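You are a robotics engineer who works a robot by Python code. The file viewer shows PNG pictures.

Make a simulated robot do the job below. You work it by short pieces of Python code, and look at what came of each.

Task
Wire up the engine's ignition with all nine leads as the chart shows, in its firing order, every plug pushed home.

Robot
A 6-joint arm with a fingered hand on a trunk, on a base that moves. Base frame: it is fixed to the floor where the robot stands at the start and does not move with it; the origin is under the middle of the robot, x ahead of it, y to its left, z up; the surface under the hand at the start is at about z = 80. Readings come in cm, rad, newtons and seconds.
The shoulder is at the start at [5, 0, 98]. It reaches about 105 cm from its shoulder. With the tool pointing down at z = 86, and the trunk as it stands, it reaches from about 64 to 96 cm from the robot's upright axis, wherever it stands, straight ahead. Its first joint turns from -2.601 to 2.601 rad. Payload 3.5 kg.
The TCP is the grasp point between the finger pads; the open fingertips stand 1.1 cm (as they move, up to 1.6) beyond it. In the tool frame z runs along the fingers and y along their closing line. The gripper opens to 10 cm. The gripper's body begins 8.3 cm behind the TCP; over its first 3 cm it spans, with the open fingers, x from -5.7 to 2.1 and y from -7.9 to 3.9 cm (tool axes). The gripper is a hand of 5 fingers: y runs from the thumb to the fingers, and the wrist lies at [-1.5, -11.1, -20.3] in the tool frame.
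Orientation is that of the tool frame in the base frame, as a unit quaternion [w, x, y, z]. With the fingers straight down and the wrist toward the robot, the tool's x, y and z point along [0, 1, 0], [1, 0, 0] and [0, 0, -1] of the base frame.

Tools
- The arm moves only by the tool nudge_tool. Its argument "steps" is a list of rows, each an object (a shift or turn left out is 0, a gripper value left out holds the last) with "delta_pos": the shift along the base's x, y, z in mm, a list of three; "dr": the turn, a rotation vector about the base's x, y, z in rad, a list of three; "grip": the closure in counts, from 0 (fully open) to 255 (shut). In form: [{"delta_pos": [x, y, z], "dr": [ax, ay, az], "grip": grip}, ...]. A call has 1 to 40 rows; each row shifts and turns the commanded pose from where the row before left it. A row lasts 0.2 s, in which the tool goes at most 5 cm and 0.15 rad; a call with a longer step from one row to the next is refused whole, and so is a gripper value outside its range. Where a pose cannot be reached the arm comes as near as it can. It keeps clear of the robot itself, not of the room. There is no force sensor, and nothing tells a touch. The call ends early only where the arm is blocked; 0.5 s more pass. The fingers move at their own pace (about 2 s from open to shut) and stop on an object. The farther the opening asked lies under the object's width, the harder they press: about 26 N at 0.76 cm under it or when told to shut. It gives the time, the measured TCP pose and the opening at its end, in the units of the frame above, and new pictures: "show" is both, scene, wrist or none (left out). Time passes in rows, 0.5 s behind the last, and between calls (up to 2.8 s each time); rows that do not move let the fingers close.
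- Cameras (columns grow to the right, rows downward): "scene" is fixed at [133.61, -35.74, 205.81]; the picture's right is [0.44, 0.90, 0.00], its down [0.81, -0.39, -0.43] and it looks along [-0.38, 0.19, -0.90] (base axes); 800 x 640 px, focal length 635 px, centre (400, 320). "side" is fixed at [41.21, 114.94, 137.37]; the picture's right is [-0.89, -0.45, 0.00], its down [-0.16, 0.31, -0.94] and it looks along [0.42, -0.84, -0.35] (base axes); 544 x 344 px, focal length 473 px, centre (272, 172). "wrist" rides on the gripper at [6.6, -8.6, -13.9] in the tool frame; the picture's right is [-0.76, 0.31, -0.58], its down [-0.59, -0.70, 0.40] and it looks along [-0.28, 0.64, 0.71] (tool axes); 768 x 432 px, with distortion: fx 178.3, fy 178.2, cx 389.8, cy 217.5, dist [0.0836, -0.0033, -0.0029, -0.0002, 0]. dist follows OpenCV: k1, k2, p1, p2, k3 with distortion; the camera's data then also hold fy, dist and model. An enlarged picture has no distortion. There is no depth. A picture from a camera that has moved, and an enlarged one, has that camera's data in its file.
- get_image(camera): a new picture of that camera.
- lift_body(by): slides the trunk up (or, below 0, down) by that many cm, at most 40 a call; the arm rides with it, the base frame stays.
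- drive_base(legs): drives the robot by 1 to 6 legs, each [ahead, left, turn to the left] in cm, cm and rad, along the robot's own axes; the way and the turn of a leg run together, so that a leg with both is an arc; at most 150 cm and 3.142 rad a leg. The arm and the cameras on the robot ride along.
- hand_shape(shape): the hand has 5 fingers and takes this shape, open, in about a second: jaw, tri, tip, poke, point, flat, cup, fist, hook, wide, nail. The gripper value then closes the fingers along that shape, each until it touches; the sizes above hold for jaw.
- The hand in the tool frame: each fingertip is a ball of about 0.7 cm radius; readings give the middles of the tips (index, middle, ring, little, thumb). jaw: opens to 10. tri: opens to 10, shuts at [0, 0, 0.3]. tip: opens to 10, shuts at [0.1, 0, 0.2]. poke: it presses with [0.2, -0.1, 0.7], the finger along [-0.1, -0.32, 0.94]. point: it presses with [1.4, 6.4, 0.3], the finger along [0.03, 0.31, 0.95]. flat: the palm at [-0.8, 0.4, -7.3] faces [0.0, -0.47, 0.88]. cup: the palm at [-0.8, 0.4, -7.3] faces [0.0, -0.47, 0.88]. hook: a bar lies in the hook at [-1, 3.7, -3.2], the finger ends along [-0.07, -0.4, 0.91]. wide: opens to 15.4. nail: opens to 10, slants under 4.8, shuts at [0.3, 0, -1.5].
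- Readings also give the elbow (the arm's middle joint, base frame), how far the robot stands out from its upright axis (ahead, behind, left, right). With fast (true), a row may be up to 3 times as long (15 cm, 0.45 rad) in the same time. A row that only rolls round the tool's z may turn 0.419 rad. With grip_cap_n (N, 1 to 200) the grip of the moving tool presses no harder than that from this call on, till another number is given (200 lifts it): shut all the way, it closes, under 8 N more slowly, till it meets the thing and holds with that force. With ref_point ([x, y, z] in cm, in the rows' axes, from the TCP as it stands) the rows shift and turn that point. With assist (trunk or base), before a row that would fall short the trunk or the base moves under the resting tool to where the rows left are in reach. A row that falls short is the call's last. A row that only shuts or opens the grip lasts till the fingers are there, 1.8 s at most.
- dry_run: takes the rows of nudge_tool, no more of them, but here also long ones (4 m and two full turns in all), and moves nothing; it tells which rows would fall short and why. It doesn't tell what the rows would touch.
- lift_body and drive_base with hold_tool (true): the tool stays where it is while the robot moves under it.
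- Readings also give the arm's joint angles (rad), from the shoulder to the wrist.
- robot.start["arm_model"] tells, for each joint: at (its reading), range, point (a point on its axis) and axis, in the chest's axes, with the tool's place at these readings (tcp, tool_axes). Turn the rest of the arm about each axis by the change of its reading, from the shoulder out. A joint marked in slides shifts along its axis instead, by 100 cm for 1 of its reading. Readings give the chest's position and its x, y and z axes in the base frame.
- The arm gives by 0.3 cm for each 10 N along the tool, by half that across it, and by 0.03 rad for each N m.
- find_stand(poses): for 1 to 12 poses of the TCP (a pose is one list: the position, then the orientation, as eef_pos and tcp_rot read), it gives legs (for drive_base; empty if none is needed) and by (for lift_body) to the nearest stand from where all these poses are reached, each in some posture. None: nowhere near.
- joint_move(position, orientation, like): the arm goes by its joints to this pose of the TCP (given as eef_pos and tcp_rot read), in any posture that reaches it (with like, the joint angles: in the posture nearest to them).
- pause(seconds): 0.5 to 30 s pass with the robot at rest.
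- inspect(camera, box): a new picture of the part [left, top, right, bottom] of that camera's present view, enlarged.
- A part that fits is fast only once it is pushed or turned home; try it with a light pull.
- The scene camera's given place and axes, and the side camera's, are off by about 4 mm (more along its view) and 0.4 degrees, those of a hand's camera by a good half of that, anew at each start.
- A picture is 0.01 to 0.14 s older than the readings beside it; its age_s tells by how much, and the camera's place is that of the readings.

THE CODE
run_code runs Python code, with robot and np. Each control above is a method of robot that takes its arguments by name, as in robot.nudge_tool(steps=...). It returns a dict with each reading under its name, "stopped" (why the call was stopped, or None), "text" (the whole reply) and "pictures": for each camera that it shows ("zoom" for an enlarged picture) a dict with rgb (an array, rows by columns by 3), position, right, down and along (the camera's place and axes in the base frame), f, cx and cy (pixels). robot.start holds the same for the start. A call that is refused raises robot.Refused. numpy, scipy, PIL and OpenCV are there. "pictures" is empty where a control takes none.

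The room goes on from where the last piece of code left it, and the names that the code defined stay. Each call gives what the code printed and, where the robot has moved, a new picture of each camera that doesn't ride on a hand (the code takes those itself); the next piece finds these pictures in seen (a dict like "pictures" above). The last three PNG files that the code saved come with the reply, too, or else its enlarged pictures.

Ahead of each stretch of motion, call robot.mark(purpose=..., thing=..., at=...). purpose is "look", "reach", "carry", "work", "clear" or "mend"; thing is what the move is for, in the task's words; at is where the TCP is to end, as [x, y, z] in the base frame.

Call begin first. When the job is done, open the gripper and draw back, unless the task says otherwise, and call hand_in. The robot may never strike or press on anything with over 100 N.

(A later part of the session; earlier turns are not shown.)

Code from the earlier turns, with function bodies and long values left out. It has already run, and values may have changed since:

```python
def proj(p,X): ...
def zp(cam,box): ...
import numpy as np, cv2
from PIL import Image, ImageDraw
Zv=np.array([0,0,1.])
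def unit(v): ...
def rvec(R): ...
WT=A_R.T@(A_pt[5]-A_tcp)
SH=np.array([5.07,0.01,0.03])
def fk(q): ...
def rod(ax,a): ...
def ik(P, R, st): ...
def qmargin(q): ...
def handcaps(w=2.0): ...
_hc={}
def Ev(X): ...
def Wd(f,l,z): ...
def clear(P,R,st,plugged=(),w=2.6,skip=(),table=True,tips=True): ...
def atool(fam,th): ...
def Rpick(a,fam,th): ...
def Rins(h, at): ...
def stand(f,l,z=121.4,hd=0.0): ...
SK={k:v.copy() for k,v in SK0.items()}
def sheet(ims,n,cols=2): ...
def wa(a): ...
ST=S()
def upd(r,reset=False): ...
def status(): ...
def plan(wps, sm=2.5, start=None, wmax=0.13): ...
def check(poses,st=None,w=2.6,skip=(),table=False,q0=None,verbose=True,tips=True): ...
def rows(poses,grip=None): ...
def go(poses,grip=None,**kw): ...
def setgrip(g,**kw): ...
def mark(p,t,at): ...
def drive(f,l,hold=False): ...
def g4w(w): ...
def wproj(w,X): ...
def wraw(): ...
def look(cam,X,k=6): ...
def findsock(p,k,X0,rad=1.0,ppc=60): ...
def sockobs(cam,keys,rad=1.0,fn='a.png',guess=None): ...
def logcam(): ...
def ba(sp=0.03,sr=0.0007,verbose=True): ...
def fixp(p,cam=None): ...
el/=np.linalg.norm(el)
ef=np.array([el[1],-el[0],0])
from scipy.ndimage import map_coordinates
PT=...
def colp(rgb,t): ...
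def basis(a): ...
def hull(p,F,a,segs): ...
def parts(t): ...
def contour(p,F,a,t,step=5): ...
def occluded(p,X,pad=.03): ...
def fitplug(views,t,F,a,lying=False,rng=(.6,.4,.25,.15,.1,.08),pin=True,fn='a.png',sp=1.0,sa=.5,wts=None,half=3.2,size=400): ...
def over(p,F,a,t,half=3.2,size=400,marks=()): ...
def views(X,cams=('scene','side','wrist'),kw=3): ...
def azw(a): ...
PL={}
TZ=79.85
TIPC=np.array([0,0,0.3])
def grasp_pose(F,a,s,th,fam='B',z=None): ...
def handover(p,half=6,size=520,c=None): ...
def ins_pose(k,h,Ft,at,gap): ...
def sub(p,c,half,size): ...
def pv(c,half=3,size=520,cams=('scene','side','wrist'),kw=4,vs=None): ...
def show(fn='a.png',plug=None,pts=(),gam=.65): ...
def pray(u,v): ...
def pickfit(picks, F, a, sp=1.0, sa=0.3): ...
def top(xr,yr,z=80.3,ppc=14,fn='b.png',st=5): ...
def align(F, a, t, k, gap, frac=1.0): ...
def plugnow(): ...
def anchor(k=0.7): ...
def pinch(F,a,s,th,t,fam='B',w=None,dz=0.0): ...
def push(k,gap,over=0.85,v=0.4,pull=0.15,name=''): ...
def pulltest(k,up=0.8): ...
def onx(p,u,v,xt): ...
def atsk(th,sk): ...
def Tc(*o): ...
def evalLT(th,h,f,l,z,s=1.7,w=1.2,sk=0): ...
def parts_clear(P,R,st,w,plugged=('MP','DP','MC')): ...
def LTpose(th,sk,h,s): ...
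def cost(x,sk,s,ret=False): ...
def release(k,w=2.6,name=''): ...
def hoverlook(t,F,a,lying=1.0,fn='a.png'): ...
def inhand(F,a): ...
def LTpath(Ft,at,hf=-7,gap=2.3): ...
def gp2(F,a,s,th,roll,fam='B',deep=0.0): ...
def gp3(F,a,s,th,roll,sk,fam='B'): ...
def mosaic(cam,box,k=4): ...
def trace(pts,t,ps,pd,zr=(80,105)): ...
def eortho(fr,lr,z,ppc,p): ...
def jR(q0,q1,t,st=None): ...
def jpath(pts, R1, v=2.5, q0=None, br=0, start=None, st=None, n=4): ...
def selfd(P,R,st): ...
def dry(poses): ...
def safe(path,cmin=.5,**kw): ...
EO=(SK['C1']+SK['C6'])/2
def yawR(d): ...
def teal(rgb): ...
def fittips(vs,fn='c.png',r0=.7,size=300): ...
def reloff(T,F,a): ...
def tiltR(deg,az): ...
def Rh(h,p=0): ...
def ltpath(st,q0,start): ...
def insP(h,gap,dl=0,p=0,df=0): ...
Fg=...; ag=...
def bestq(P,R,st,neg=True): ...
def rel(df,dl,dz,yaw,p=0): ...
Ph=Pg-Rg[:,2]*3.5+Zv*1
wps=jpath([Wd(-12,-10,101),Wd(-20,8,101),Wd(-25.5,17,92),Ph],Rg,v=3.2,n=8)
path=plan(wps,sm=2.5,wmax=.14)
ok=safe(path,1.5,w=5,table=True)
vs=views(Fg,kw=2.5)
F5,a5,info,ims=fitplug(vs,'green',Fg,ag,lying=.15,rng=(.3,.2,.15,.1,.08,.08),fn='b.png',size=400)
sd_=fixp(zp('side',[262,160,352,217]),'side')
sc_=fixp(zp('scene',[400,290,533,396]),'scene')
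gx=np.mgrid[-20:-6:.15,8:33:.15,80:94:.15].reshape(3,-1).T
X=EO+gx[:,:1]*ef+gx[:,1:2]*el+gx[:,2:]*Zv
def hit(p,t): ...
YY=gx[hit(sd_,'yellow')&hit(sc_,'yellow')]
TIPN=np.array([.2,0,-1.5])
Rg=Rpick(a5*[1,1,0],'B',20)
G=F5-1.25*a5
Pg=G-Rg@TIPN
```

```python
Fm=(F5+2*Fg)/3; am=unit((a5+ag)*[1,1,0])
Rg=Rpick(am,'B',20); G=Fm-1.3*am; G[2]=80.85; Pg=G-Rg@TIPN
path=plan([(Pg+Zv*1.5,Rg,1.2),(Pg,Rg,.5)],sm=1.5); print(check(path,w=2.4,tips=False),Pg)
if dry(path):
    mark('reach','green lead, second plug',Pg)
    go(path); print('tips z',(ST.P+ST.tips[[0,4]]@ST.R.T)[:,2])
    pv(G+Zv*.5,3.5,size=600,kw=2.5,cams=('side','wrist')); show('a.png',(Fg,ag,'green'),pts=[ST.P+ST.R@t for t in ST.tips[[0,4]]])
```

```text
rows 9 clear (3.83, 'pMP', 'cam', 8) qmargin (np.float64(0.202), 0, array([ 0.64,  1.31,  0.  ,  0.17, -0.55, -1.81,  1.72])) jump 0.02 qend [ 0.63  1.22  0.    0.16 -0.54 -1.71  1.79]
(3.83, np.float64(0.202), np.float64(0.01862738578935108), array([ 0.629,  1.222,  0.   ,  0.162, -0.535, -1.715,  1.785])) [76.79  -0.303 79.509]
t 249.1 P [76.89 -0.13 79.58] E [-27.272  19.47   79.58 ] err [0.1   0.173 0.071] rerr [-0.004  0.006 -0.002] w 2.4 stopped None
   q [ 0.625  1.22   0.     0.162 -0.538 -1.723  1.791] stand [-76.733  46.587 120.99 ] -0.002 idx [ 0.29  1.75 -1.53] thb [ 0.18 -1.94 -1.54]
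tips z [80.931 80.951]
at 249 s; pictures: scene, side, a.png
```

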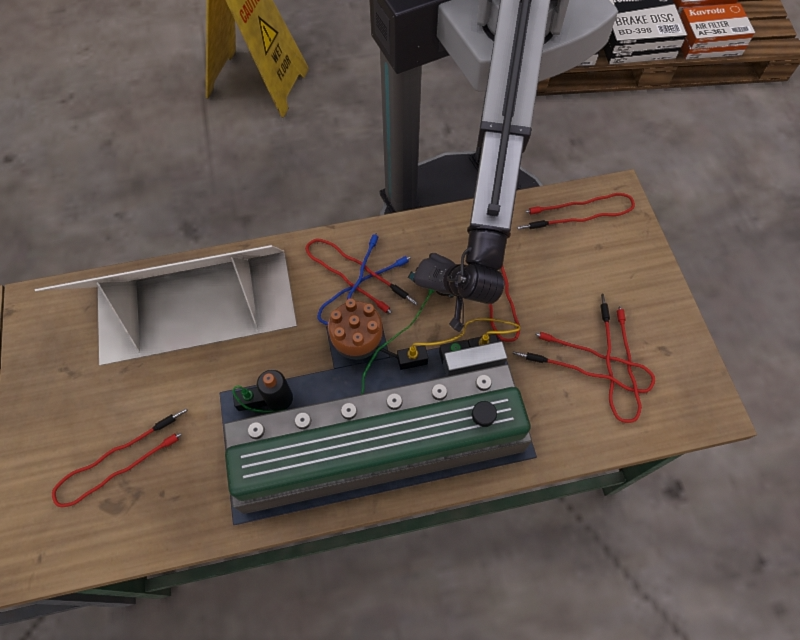

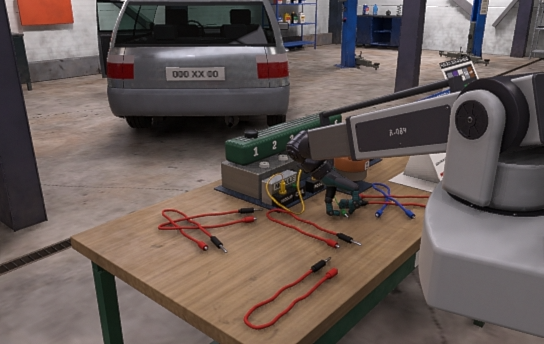

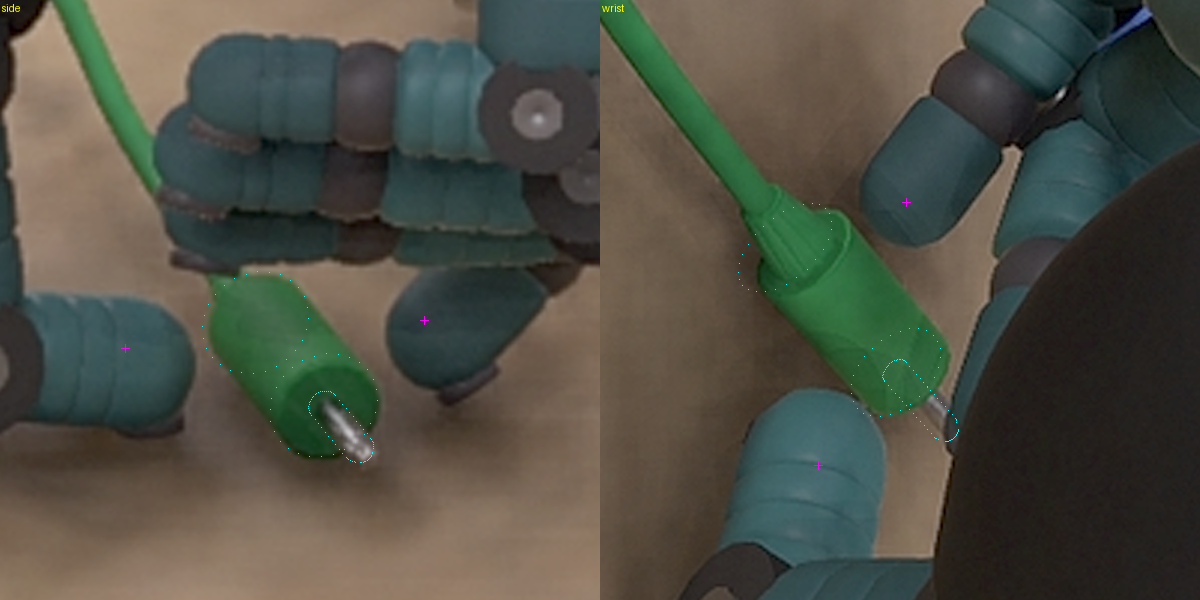

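```python
P1=ST.Pc-Zv*.12-am*.1
rs=rows([(P1,ST.Rc)])+[{'grip':255},{},{},{}]
r=robot.nudge_tool(steps=rs,grip_cap_n=9); ST.Pc=P1; upd(r); status()
A_=pv(G+Zv*.5,2.6,size=390,kw=2.8,cams=('side','wrist'))
if 0.7<ST.w<1.6:
    mark('carry','green lead plug to module COIL',SK['MC']+Zv*1.5)
    go(plan([(ST.Pc+Zv*1.6,None,.7)],sm=1))
B_=pv(G+Zv*1.6,2.6,size=390,kw=2.8,cams=('side','wrist')); ST.pv=A_+B_; show('a.png')
```

```text
t 251.6 P [76.87 -0.19 79.52] E [-27.277  19.407  79.52 ] err [0.018 0.192 0.131] rerr [-0.004  0.006 -0.002] w 0.83 stopped None
   q [ 0.625  1.22   0.     0.164 -0.538 -1.721  1.791] stand [-76.728  46.567 120.99 ] -0.002 idx [ 0.34  1.21 -1.62] thb [ 0.32 -1.07 -1.63]
t 252.8 P [76.82 -0.02 81.01] E [-27.366  19.56   81.01 ] err [-0.032  0.362  0.021] rerr [ 0.001  0.004 -0.003] w 0.76 stopped None
   q [ 0.627  1.243  0.     0.157 -0.538 -1.74   1.777] stand [-76.694  46.555 120.98 ] -0.002 idx [ 0.37  1.1  -1.55] thb [ 0.19 -1.22 -1.52]
at 253 s; pictures: scene, side, a.png
```

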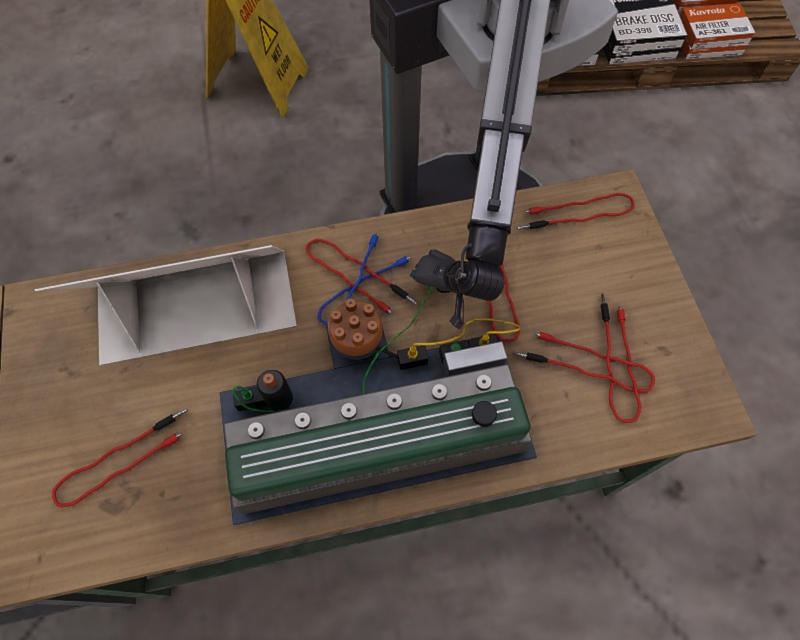

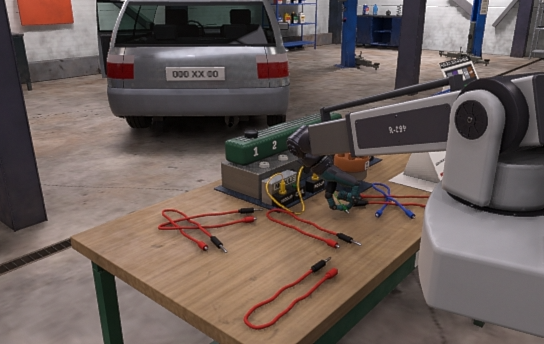

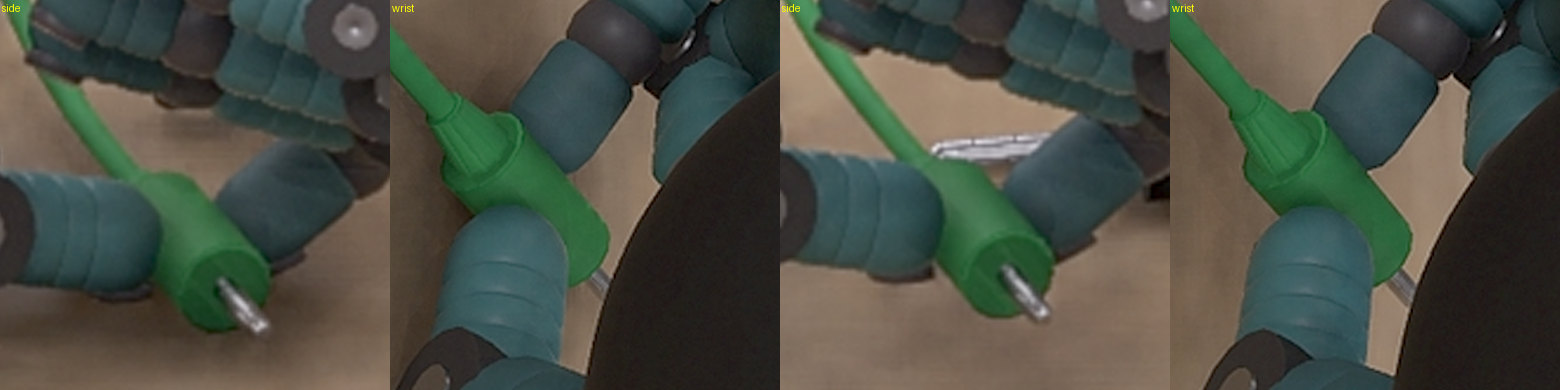

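```python
A_=pv(G+Zv*1.6,2.0,size=390,kw=3.5,cams=('side','wrist'))
r=robot.pause(seconds=2.0); upd(r); status()
B_=pv(G+Zv*1.6,2.0,size=390,kw=3.5,cams=('side','wrist')); ST.pv=[A_[0],B_[0],A_[1],B_[1]]; show('a.png')
for p,q in zip(A_,B_):
    m1,m2=colp(p['rgb'],'green'),colp(q['rgb'],'green'); t1,t2=teal(p['rgb']),teal(q['rgb'])
    print(p['cam'],cv2.phaseCorrelate(m1,m2)[0],cv2.phaseCorrelate(t1,t2)[0])
```

```text
t 254.8 P [76.83 -0.02 81.  ] E [-27.356  19.563  81.   ] err [-0.022  0.362  0.011] rerr [-0.     0.004 -0.002] w 0.76 stopped None
   q [ 0.627  1.243  0.     0.157 -0.538 -1.74   1.777] stand [-76.694  46.555 120.98 ] -0.002 idx [ 0.37  1.1  -1.55] thb [ 0.19 -1.22 -1.52]
side (-0.21153655505682423, -1.0898405681647603) (0.12692474029884693, -1.322357220750746)
wrist (-1.2393876521353206, 0.16687411410327968) (-1.3108565766258096, 0.3737809782892896)
at 255 s; pictures: scene, side, a.png
```

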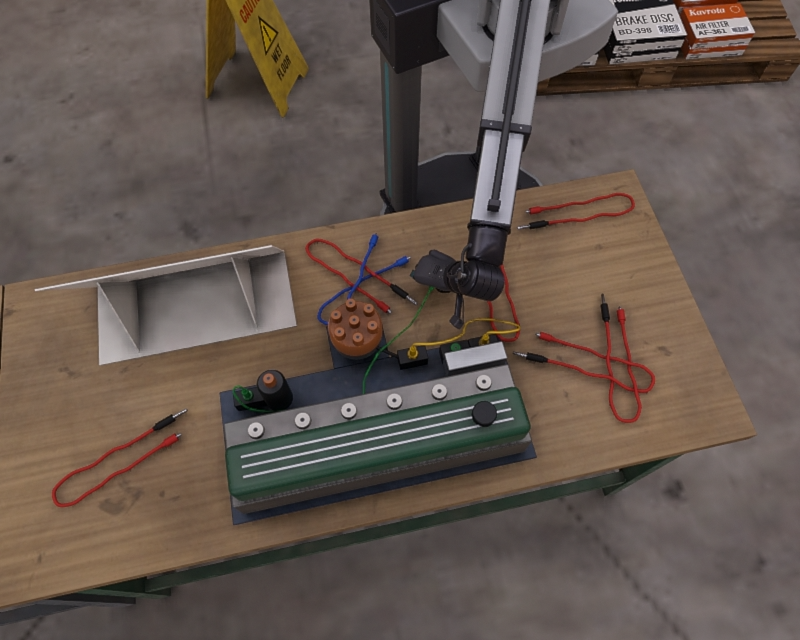

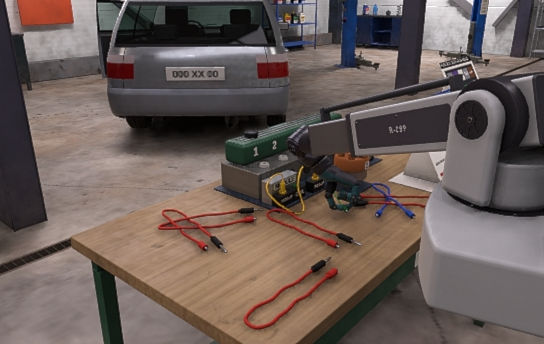

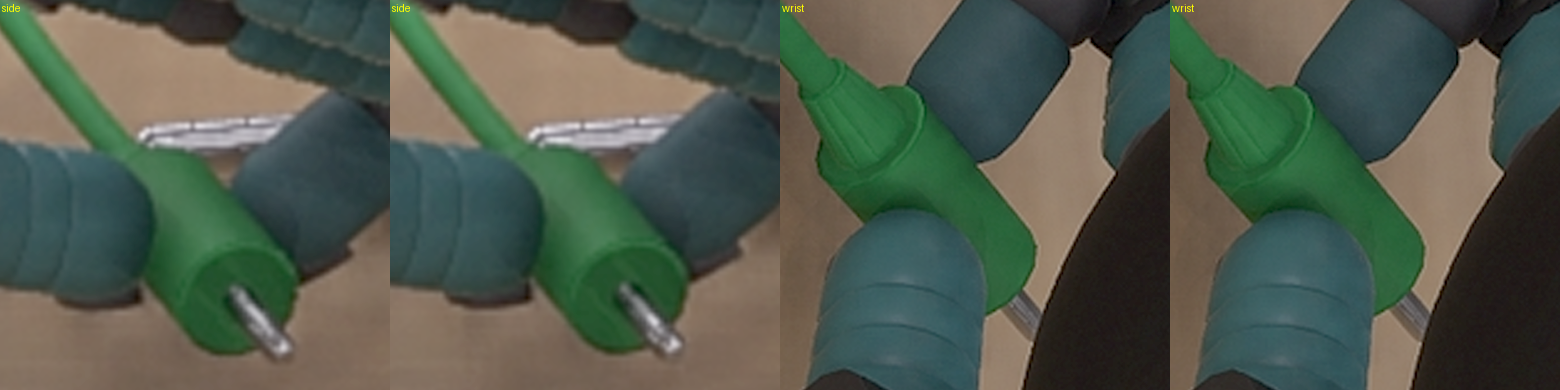

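```python
src='''
_tipcaps=handcaps if 'nailcaps' not in globals() else _tipcaps
def nailcaps(w=2.0):
    y=w/2+.7; C=[c for c in _tipcaps(w) if c[0] not in('idx','thb')]
    C+=[('idx',(.3,y,-1.55),(.3,y+1.15,-2.5),.76),('idx',(.3,y+1.15,-2.5),(.5,3.6+.4*y,-4.2),.82),('idx',(.5,3.6+.4*y,-4.2),(.9,2.8,-7.9),1.0),
        ('thb',(.2,-y,-1.53),(.2,-y-2.0,-1.7),.8),('thb',(.2,-y-2.0,-1.7),(.1,-3.3-.3*y,-5.0),.92),('thb',(.1,-3.3-.3*y,-5.0),(0,-3.3-.2*y,-5.6),1.15),('thb',(0,-3.4,-6.2),(0,-2.9,-8.2),1.5)]
    return C
def setshape(s):
    global handcaps
    ST.shape=s; handcaps=nailcaps if s=='nail' else _tipcaps; _hc.clear()
def wpose(P,qw,st=None):
    st=st or ST.st; Rb=rod(Zv,st[2]); q=np.r_[.5,1.3,0,.1,qw]; Pc=Rb.T@(np.array(P)-np.array([st[0],st[1],st[3]]))
    for i in range(30):
        Rc=fk(q)[1]; W=Pc+Rc@WT-SH; L=np.linalg.norm(W); b=W/L; q[0]=-np.arctan2(b[1],b[0]); q[1]=np.arcsin(b[2])+np.pi/2; q[3]=(L-48)/100
    return Rb@fk(q)[1],q
def wpath(wps,start=None,qw0=None,st=None,sm=2.0,wmax=.12):
    # wps: (P,wrist angles,cm/row); the wrist joints run linearly, the TCP along the polyline
    st=st or ST.st; P=ST.Pc if start is None else start
    qw=min(ik(ST.Pc,ST.Rc,st),key=lambda x:np.abs(x-ST.q)[4:].sum())[4:] if qw0 is None else qw0
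    K=20; A=[np.r_[P,qw]]
    for P2,q2,v in wps:
        q2=np.array(q2); d=np.linalg.norm(rvec(wpose(P2,q2,st)[0]@wpose(P,qw,st)[0].T)); n=max(np.linalg.norm(P2-P)/v,d/wmax,np.abs(q2-qw).max()/(wmax*1.3),.05); m=int(np.ceil(n*K))
        A+=[np.r_[P+(P2-P)*t,qw+(q2-qw)*t] for t in np.arange(1,m+1)/m]; P,qw=np.array(P2),q2
    A=np.array(A); W=max(1,int(sm*K))
    if W>1: A=np.vstack([np.repeat(A[:1],W-1,0),A,np.repeat(A[-1:],W-1,0)]); c=np.cumsum(np.vstack([np.zeros(6),A]),0); A=(c[W:]-c[:-W])/W
    n=int(np.ceil((len(A)-1)/K)); idx=np.linspace(0,len(A)-1,n+1)[1:]; A=np.stack([np.interp(idx,np.arange(len(A)),A[:,j]) for j in range(6)],1)
    return [(a[:3],wpose(a[:3],a[3:],st)[0]) for a in A]
'''
open('lib13.py','w').write(src); exec(src); setshape('nail')
anchor()
pv(ST.P-ST.R[:,2]*1.5,2.6,size=600,kw=2.8,cams=('side','wrist'))
Fp=Fg+Zv*1.5; show('a.png',(Fp,ag,'green'))
```

```text
anchor: cam-tcp [ 0.137 -0.346 -0.103] Pc [76.885 -0.25  80.961]
at 255 s; pictures: a.png
```

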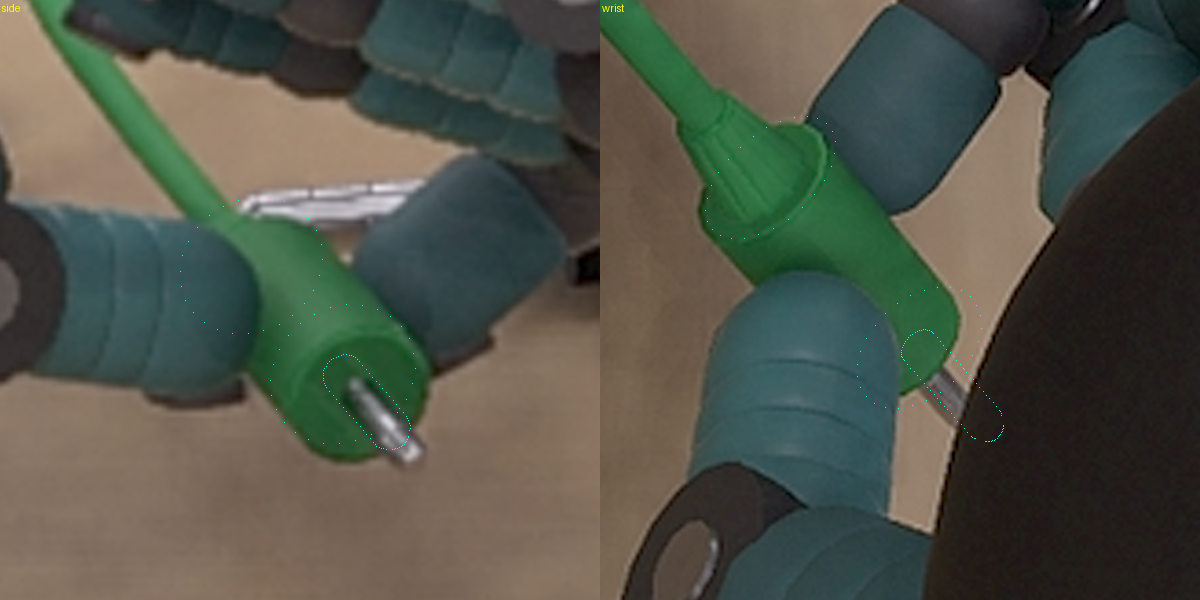

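```python
F6,a6=pickfit([(1.22,406,447),(0,358,393),(-2.45,762,183),(-3.35,705,118),(None,955,400),(0,903,340)],Fp,ag,sp=.5,sa=.1); inhand(F6,a6)
ST.Ft=ST.Rc.T@(F6-ST.Pc); ST.at=ST.Rc.T@a6; ST.t='green'; print(ST.Ft,ST.at)
for h in (-10,0,10,20):
    P,R=ins_pose('MC',h,ST.Ft,ST.at,0); pc=parts_clear(P,R,ST.st,1.0,ST.plugged); k=sorted(pc,key=lambda k:pc[k][0])[:5]
    print(h,[q[3:].round(2) for q in ik(P,R,ST.st)],[(x,pc[x]) for x in k])
Ph,Rh_=ins_pose('MC',5,ST.Ft,ST.at,2.3); Ph=Ph+ef*.25
q1=ik(Ph,Rh_,ST.st)[1][4:]; q0=ST.q[4:]; lerp=lambda t:q0+(q1-q0)*t
wp=[(ST.Pc+Zv*2.5,lerp(.03),1.2),(Wd(-22,19.5,90),lerp(.35),2),(Wd(-12,19.3,94),lerp(.85),2),(Ph+Zv*3.5,lerp(1),1.2),(Ph,q1,.8)]
path=wpath(wp,wmax=.11); ok=safe(path,.2,w=1.0,table=False)
q=ST.q
for P,R in path: q=min(ik(P,R,ST.st),key=lambda x:np.abs(x-q)[4:].sum()); print(Ev(P+R@ST.Ft)[0].round(1),Ev(EO+R@ST.at)[0].round(2),q[3:].round(2),clear(P,R,ST.st,ST.plugged,w=1))
```

```text
resid [0.04, 0.04, 0.01, 0.02, 0.04, 0.03]
Ft [-0.685  0.207 -0.841] at [-0.936  0.041  0.35 ] theta 20.5 grip s 1.16 tips off axis [-0.118 -0.219 -0.289]
[-0.855  0.106 -0.683] [-0.936  0.041  0.35 ]
-10 [array([ 0.08, -1.89, -0.56, -2.77]), array([0.08, 1.25, 0.56, 0.37])] [('boxes', (0.2, 'rng')), ('sMC', (0.59, 'thb')), ('module', (0.71, 'thb')), ('pMP', (0.83, 'thb')), ('sMP', (1.44, 'thb'))]
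0 [array([ 0.07, -2.25, -0.38, -2.52]), array([0.07, 0.9 , 0.38, 0.62])] [('boxes', (0.3, 'mid')), ('sMC', (0.59, 'thb')), ('pMP', (1.06, 'thb')), ('module', (1.28, 'thb')), ('sMP', (1.51, 'thb'))]
10 [array([ 0.07, -2.95, -0.26, -1.93]), array([0.07, 0.19, 0.26, 1.22])] [('boxes', (0.2, 'mid')), ('sMC', (0.59, 'thb')), ('module', (1.13, 'idx')), ('pMP', (1.35, 'thb')), ('table', (1.7, 'lit'))]
20 [array([ 0.08,  2.47, -0.31, -1.17]), array([ 0.08, -0.68,  0.31,  1.97])] [('boxes', (-0.07, 'rng')), ('sMC', (0.59, 'thb')), ('module', (0.92, 'idx')), ('table', (1.7, 'lit')), ('pMP', (1.78, 'thb'))]
rows 27 clear (1.27, 'module', 'idx', 26) qmargin (np.float64(-0.038), 14, array([ 0.8 ,  1.26,  0.  , -0.01,  0.27, -0.41,  1.12])) jump 0.13 qend [0.65 1.04 0.   0.06 0.68 0.28 0.77]
   self 5.25
[-27.8  19.6  82.2] [-0.81  0.59 -0.01] [ 0.15 -0.53 -1.73  1.77] (2.0, 'table', 'thb')
[-27.8  19.6  83.1] [-0.81  0.58 -0.04] [ 0.14 -0.52 -1.71  1.76] (2.88, 'table', 'idx')
[-27.7  19.6  84.2] [-0.82  0.57 -0.08] [ 0.13 -0.5  -1.67  1.74] (3.98, 'table', 'idx')
[-27.3  19.6  85.1] [-0.83  0.54 -0.14] [ 0.11 -0.45 -1.6   1.71] (4.9, 'table', 'idx')
[-26.7  19.5  85.9] [-0.83  0.51 -0.21] [ 0.09 -0.4  -1.51  1.66] (5.74, 'table', 'idx')
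[-26.   19.5  86.8] [-0.83  0.48 -0.29] [ 0.08 -0.34 -1.42  1.62] (6.57, 'table', 'idx')
[-25.3  19.5  87.6] [-0.81  0.45 -0.36] [ 0.06 -0.29 -1.33  1.57] (7.41, 'table', 'idx')
[-24.7  19.5  88.4] [-0.79  0.43 -0.44] [ 0.05 -0.24 -1.24  1.53] (8.26, 'table', 'idx')
[-24.   19.4  89.2] [-0.76  0.4  -0.51] [ 0.03 -0.18 -1.15  1.48] (9.12, 'table', 'mid')
[-23.2  19.4  90. ] [-0.72  0.38 -0.59] [ 0.02 -0.12 -1.06  1.44] (9.62, 'dist', 'idx')
[-22.2  19.4  90.5] [-0.66  0.35 -0.67] [ 0.01 -0.06 -0.94  1.38] (9.21, 'dist', 'idx')
[-20.9  19.3  90.9] [-0.58  0.32 -0.75] [ 0.    0.02 -0.81  1.31] (8.8, 'dist', 'idx')
[-19.5  19.3  91.3] [-0.5   0.29 -0.82] [-0.    0.11 -0.68  1.25] (8.54, 'dist', 'idx')
[-18.2  19.2  91.8] [-0.41  0.26 -0.87] [-0.01  0.19 -0.54  1.18] (7.97, 'pDP', 'idx')
[-16.9  19.2  92.2] [-0.32  0.22 -0.92] [-0.01  0.27 -0.41  1.12] (7.02, 'pDP', 'idx')
[-15.5  19.2  92.6] [-0.23  0.18 -0.96] [-0.01  0.35 -0.28  1.05] (6.23, 'pDP', 'idx')
[-14.2  19.1  93.1] [-0.15  0.13 -0.98] [-0.    0.43 -0.15  0.98] (5.51, 'pMP', 'thb')
[-13.   19.1  93.1] [-0.08  0.09 -0.99] [ 0.01  0.5  -0.03  0.92] (4.58, 'pMP', 'thb')
[-12.   19.2  92.6] [-0.04  0.06 -1.  ] [0.02 0.56 0.06 0.88] (3.55, 'pMP', 'thb')
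[-11.1  19.3  91.8] [-0.01  0.03 -1.  ] [0.03 0.6  0.15 0.84] (2.55, 'pMP', 'thb')
[-10.2  19.3  90.9] [ 0.02  0.   -1.  ] [0.04 0.65 0.22 0.8 ] (1.83, 'pMP', 'thb')
[-9.8 19.4 90.1] [ 0.03 -0.01 -1.  ] [0.05 0.68 0.27 0.78] (1.6, 'pMP', 'thb')
[-9.7 19.4 89.4] [ 0.02 -0.01 -1.  ] [0.05 0.68 0.28 0.77] (1.57, 'pMP', 'thb')
[-9.7 19.4 88.6] [ 0.02 -0.01 -1.  ] [0.05 0.68 0.28 0.77] (1.57, 'pMP', 'thb')
[-9.7 19.4 87.8] [ 0.01 -0.   -1.  ] [0.06 0.68 0.28 0.77] (1.58, 'pMP', 'thb')
[-9.7 19.4 87.2] [ 0. -0. -1.] [0.06 0.68 0.28 0.77] (1.38, 'module', 'idx')
[-9.7 19.4 87. ] [-0. -0. -1.] [0.06 0.68 0.28 0.77] (1.27, 'module', 'idx')
at 255 s; pictures: none, as the robot has not moved
```

```python
wp=[(ST.Pc+Zv*2.5,lerp(.03),1.2),(Wd(-19,17.5,90),lerp(.35),2.2),(Wd(-9.3,18,93.5),lerp(.8),2.2),(Ph+Zv*3.8,lerp(1),1.3),(Ph,q1,.8)]
path=wpath(wp,wmax=.11); ok=safe(path,.2,w=1.0,table=False)
if ok:
    mark('carry','green lead plug to module COIL',Ph)
    go(path); anchor(.5)
    Fp,ap=plugnow(); pv(SK['MC']+Zv*2.2,4,size=520,kw=2.2); show('a.png',(Fp,ap,'green'),pts=[SK['MC']])
```

```text
rows 26 clear (1.27, 'module', 'idx', 25) qmargin (np.float64(0.138), 14, array([ 0.79,  1.28,  0.  ,  0.03,  0.25, -0.43,  1.13])) jump 0.14 qend [0.65 1.04 0.   0.06 0.68 0.28 0.77]
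   self 5.25
t 260.4 P [94.77 -4.25 87.59] E [-8.924 19.649 87.59 ] err [-0.103  0.148  0.028] rerr [-0.002  0.001  0.003] w 0.65 stopped None
   q [0.649 1.038 0.    0.059 0.67  0.276 0.784] stand [-76.706  46.562 120.98 ] -0.002 idx [ 0.37  1.1  -1.55] thb [ 0.32 -1.17 -1.44]
anchor: cam-tcp [-0.216 -0.008  0.023] Pc [94.768 -4.326 87.582]
at 260 s; pictures: scene, side, a.png
```

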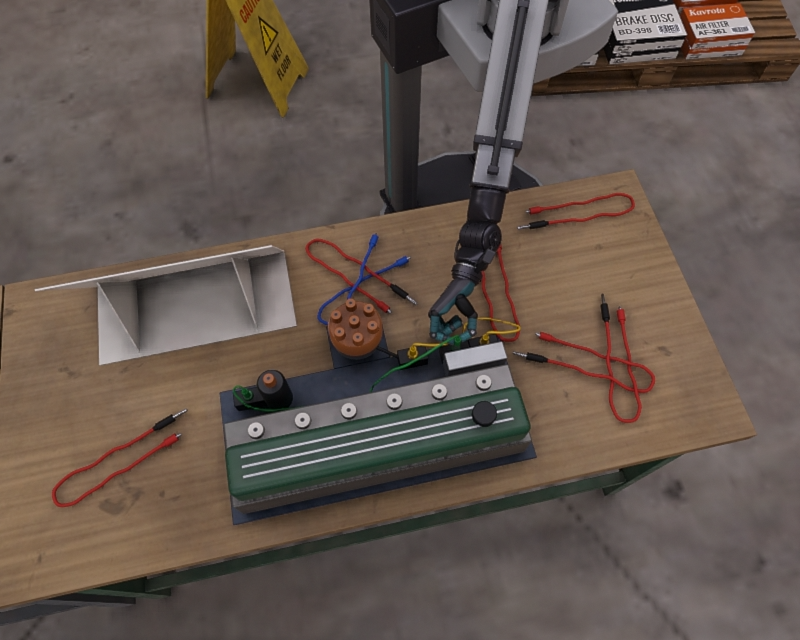

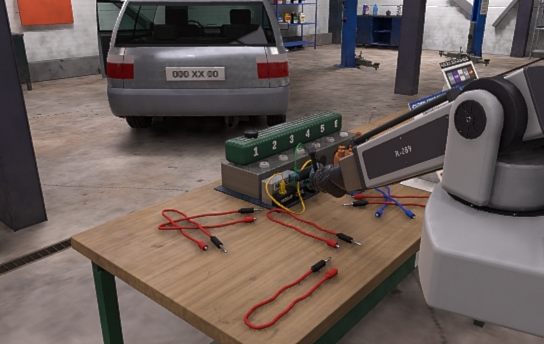

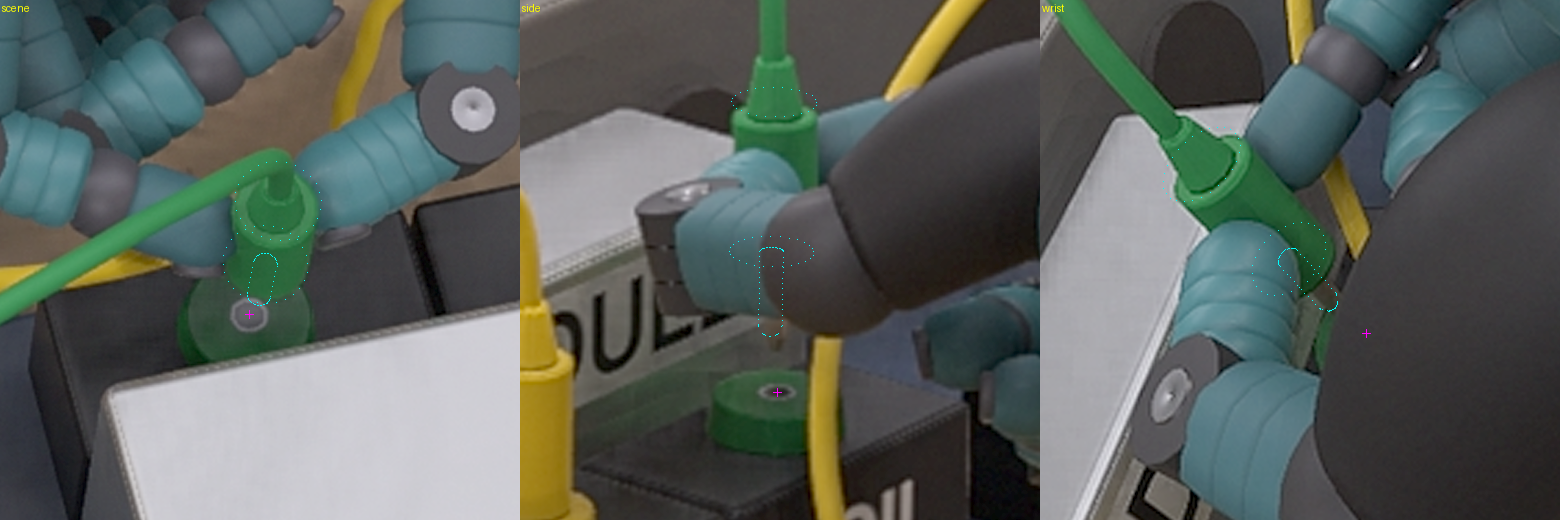

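```python
F6,a6=pickfit([(1.25,776,340),(-2.45,775,113),(-3.35,773,60),(-2.45,275,208),(-3.35,281,192),(0,267,258),(-2.45,1212,170),(-3.35,1177,130),(None,1325,297)],Fp,ap,sp=.3,sa=.1); inhand(F6,a6)
tip=F6+1.4*a6; print('tip-socket (f,l,z)',Ev(tip)-Ev(SK['MC']),'tilt',a6@ef,a6@el)
P2,R2=align(F6,a6,'green','MC',0.22)
go(plan([(P2,R2,.3)],sm=1.2,wmax=.03))
Fp,ap=plugnow(); pv(SK['MC']+Zv*1.6,3,size=520,kw=2.5); show('a.png',(Fp,ap,'green'),pts=[SK['MC']])
```

```text
resid [0.07, 0.02, 0.04, 0.0, 0.07, 0.03, 0.04, 0.06, 0.02]
Ft [-0.991  0.104 -0.766] at [-0.956 -0.007  0.294] theta 17.1 grip s 1.49 tips off axis [-0.088 -0.15  -0.291]
tip-socket (f,l,z) [[-0.097  0.17   0.705]] tilt -0.06272982269002136 0.041381885963545265
t 261.5 P [94.73 -4.3  87.22] E [-8.952 19.591 87.22 ] err [0.022 0.092 0.057] rerr [0.004 0.002 0.003] w 0.65 stopped None
   q [0.648 1.004 0.    0.066 0.499 0.37  0.955] stand [-76.706  46.562 120.98 ] -0.002 idx [ 0.37  1.1  -1.55] thb [ 0.32 -1.17 -1.44]
at 262 s; pictures: scene, side, a.png
```

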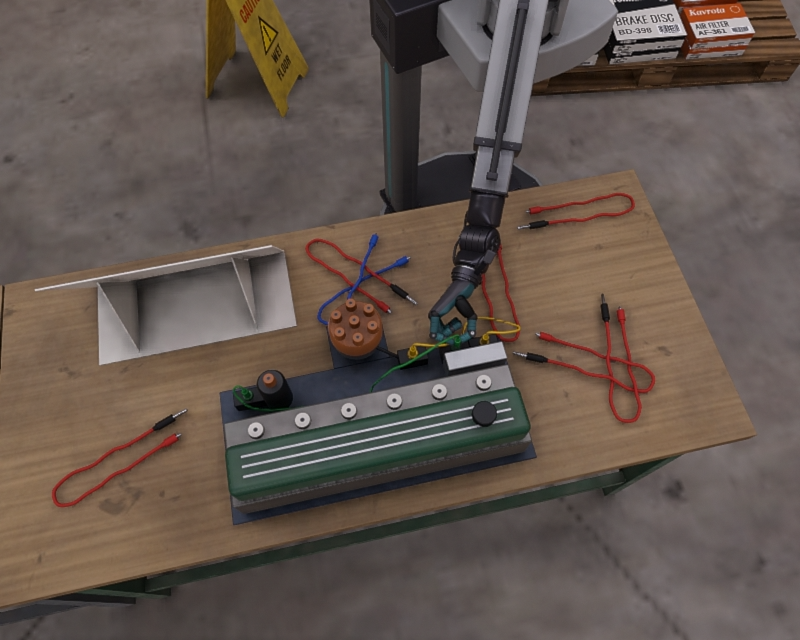

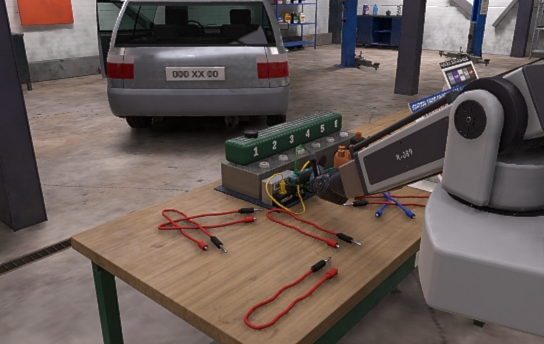

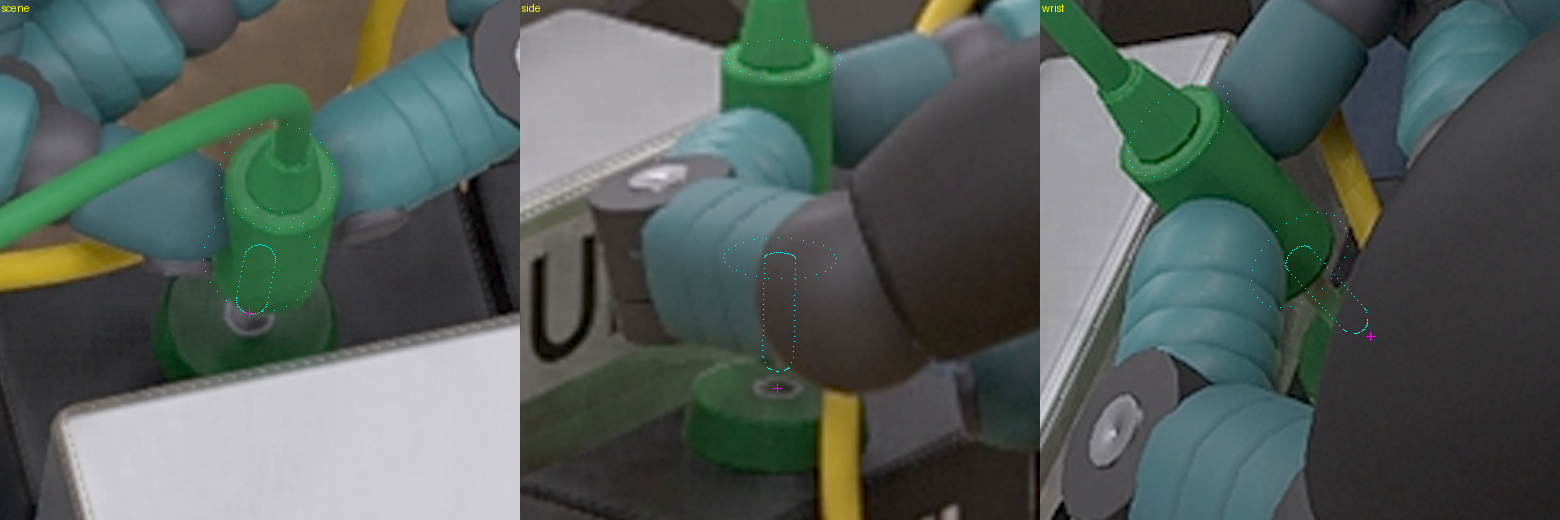

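```python
z0=ST.P[2]; Pa=ST.Pc-ef*.04-el*.06; d=0.22+1.4+0.8
mark('work','push green plug home in module COIL',Pa-Zv*d)
go(plan([(Pa-Zv*.1,None,.2),(Pa-Zv*1.0,None,.4)],sm=1.0))
if z0-ST.P[2]>.75:
    go(plan([(Pa-Zv*d,None,.35)],sm=1.0),grip=255,grip_cap_n=18); print('travel',round(z0-ST.P[2],2),'needed',1.62)
pv(SK['MC']+Zv*1.5,3,size=520,kw=2.5); show('a.png',(SK['MC'],-Zv,'green'))
```

```text
t 262.8 P [94.5  -4.36 86.31] E [-9.161 19.479 86.31 ] err [-0.156  0.081  0.147] rerr [0.002 0.001 0.002] w 0.66 stopped None
   q [0.651 0.99  0.    0.072 0.475 0.38  0.979] stand [-76.742  46.585 120.99 ] -0.002 idx [ 0.38  0.97 -1.5 ] thb [ 0.44 -1.17 -1.49]
t 264.4 P [94.61 -4.4  85.19] E [-9.045 19.466 85.19 ] err [-0.046  0.041  0.447] rerr [-0.005 -0.003 -0.003] w 0.43 stopped None
   q [0.649 0.972 0.    0.079 0.461 0.403 0.995] stand [-76.771  46.578 121.04 ] -0.002 idx [ 0.51  0.84 -1.76] thb [ 0.38 -1.19 -1.36]
travel 2.03 needed 1.62
at 264 s; pictures: scene, side, a.png
```

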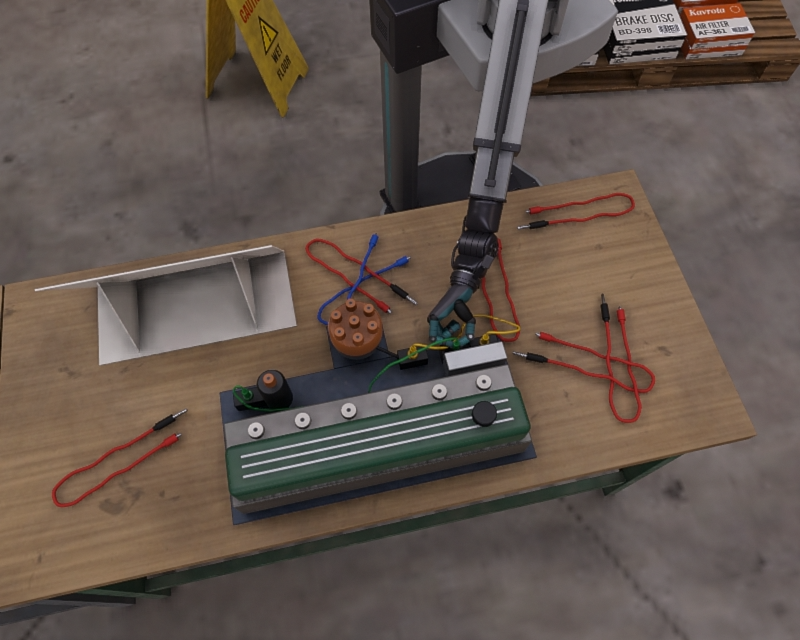

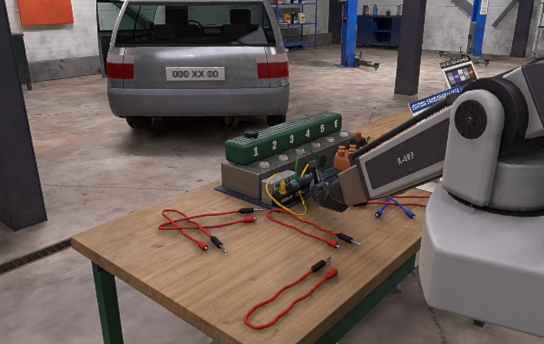

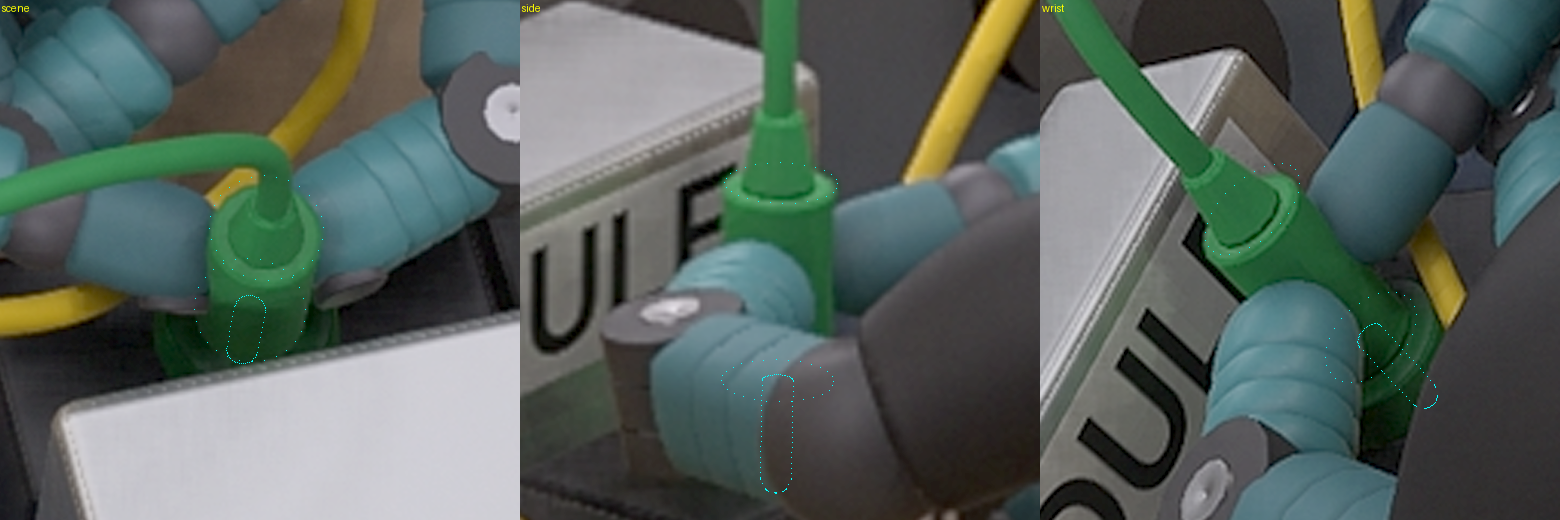

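```python
ST.pushv=pv(SK['MC']+Zv*1,2.6,cams=('side','wrist'),size=390,kw=2.8)
def pulltest(k,up=0.8,cams=('side','scene')):
    a=ST.pushv; z0=ST.P[2]
    go(plan([(ST.Pc+Zv*up,None,0.3)],sm=1.0)); print('rose',round(ST.P[2]-z0,2))
    b=pv(SK[k]+Zv*1,2.6,cams=cams,size=390,kw=2.8); ST.pv=a+b; show('a.png',(SK[k],-Zv,ST.t))
pulltest('MC',1.0,cams=('side','wrist'))
top((55,112),(-25,45),z=80.3,ppc=14,fn='b.png',st=5)
```

```text
t 265.7 P [94.71 -4.35 85.55] E [-8.959 19.538 85.55 ] err [ 0.054  0.091 -0.193] rerr [ 0.002 -0.003  0.002] w 0.43 stopped None
   q [0.649 0.977 0.    0.075 0.468 0.394 0.991] stand [-76.605  46.443 121.07 ] -0.002 idx [ 0.39  0.9  -1.56] thb [ 0.35 -1.18 -1.4 ]
rose 0.36
at 266 s; pictures: scene, side, a.png, b.png
```

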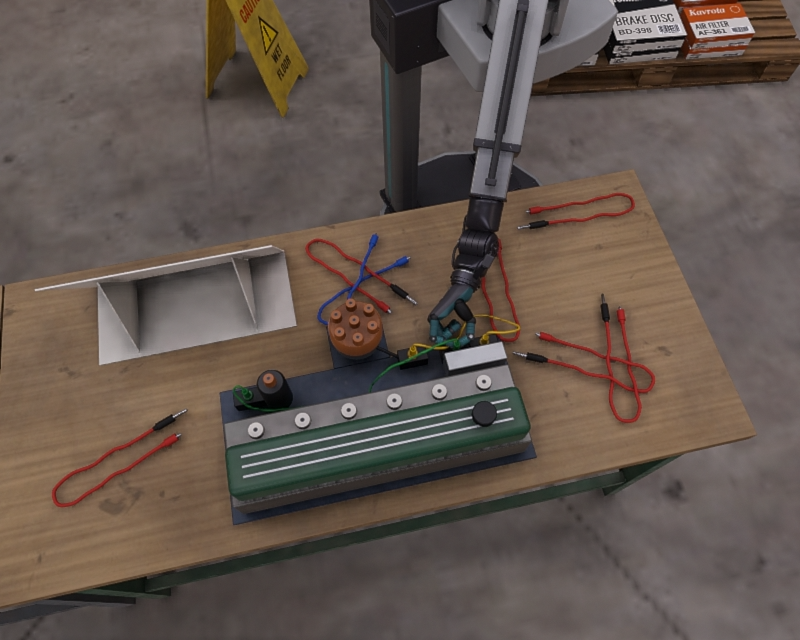

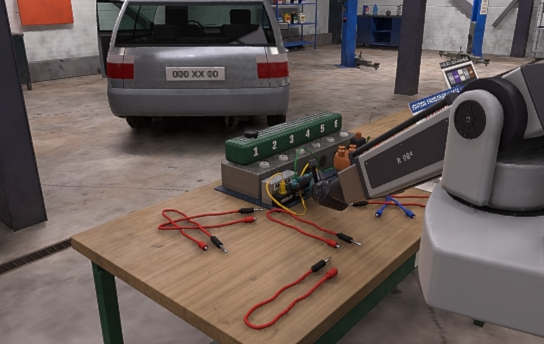

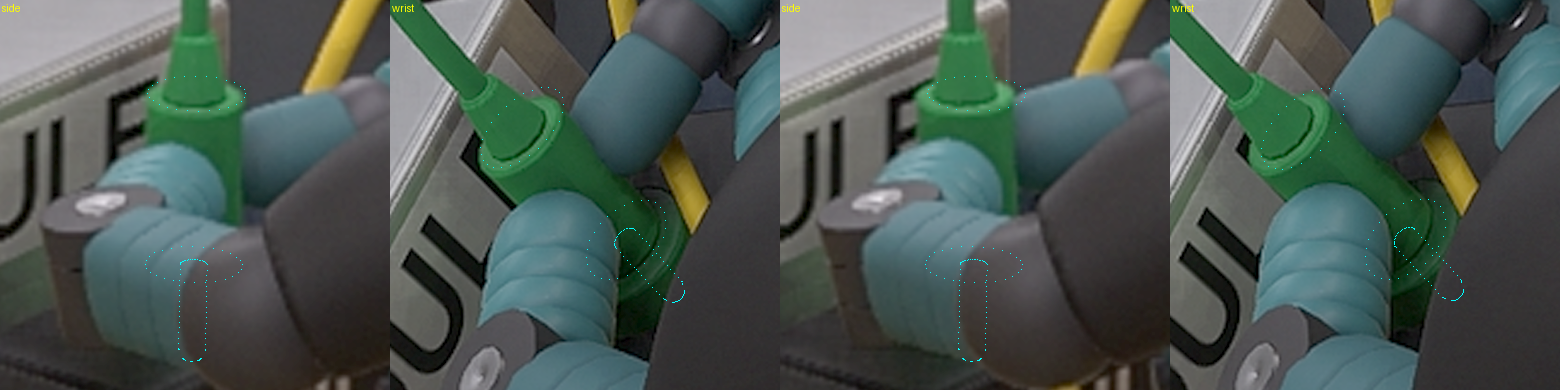

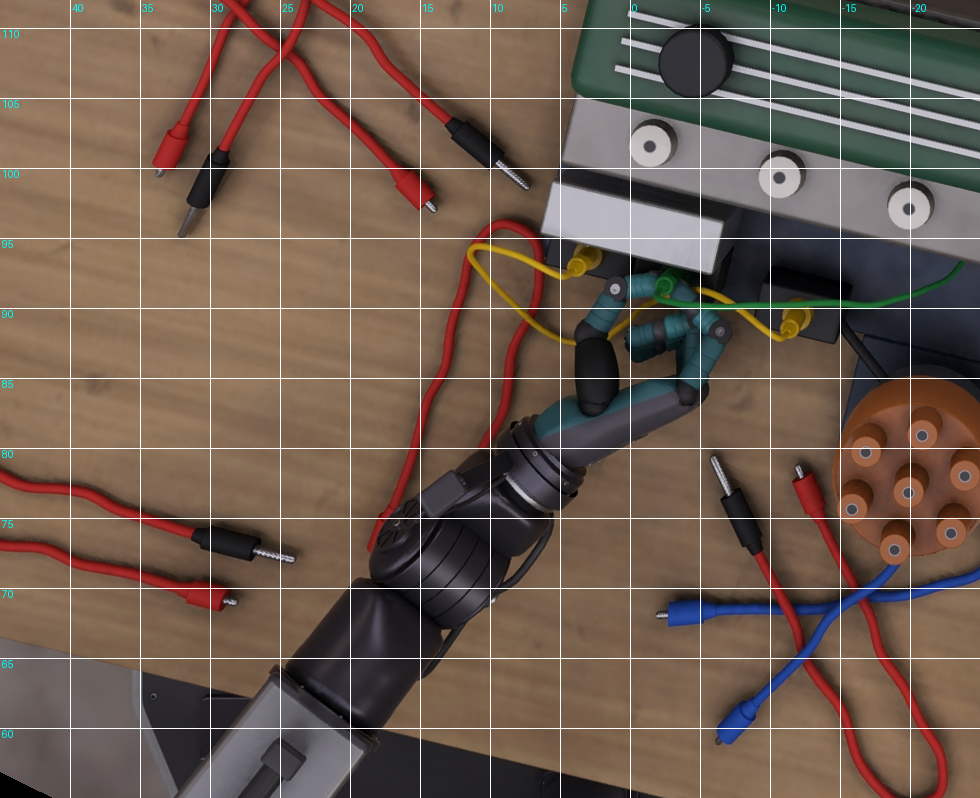

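```python
top((72,100),(-92,-52),z=80.4,ppc=24,fn='a.png',st=5)
def fitlying(t,F,az,fn='b.png',cams=('scene','side'),rng=(.8,.6,.4,.25,.15,.1,.08),lying=.08):
    F=np.array([F[0],F[1],TZ+PT[t]['rb']]); a=wa(az)
    F,a,info,ims=fitplug(views(F,cams=cams,kw=2.5),t,F,a,lying=lying,rng=rng,fn=fn,size=380); print(t,F,'E',Ev(F)[0],'az eng',round(azw(a)+13.7,1),'el',round(np.degrees(np.arcsin(a[2])),1),info); return F,a,ims
Fb,ab,i1=fitlying('black',(80.5,-63.3),97,fn=None); Fr,ar,i2=fitlying('red',(84.7,-63),97,fn=None); sheet(i1+i2,'b.png',4)
PL['R6b']=(Fb,ab); PL['R6r']=(Fr,ar)
```

```text
black [ 81.081 -62.815  80.648] E [ -8.526 -40.493  80.648] az eng 109.7 el -0.0 [('scene', 49, 0.034)]
red [ 85.034 -62.359  80.662] E [ -4.79  -39.125  80.662] az eng 110.0 el 0.7 [('scene', 46, 0.016), ('side', 1, 0.002)]
at 266 s; pictures: a.png, b.png
```

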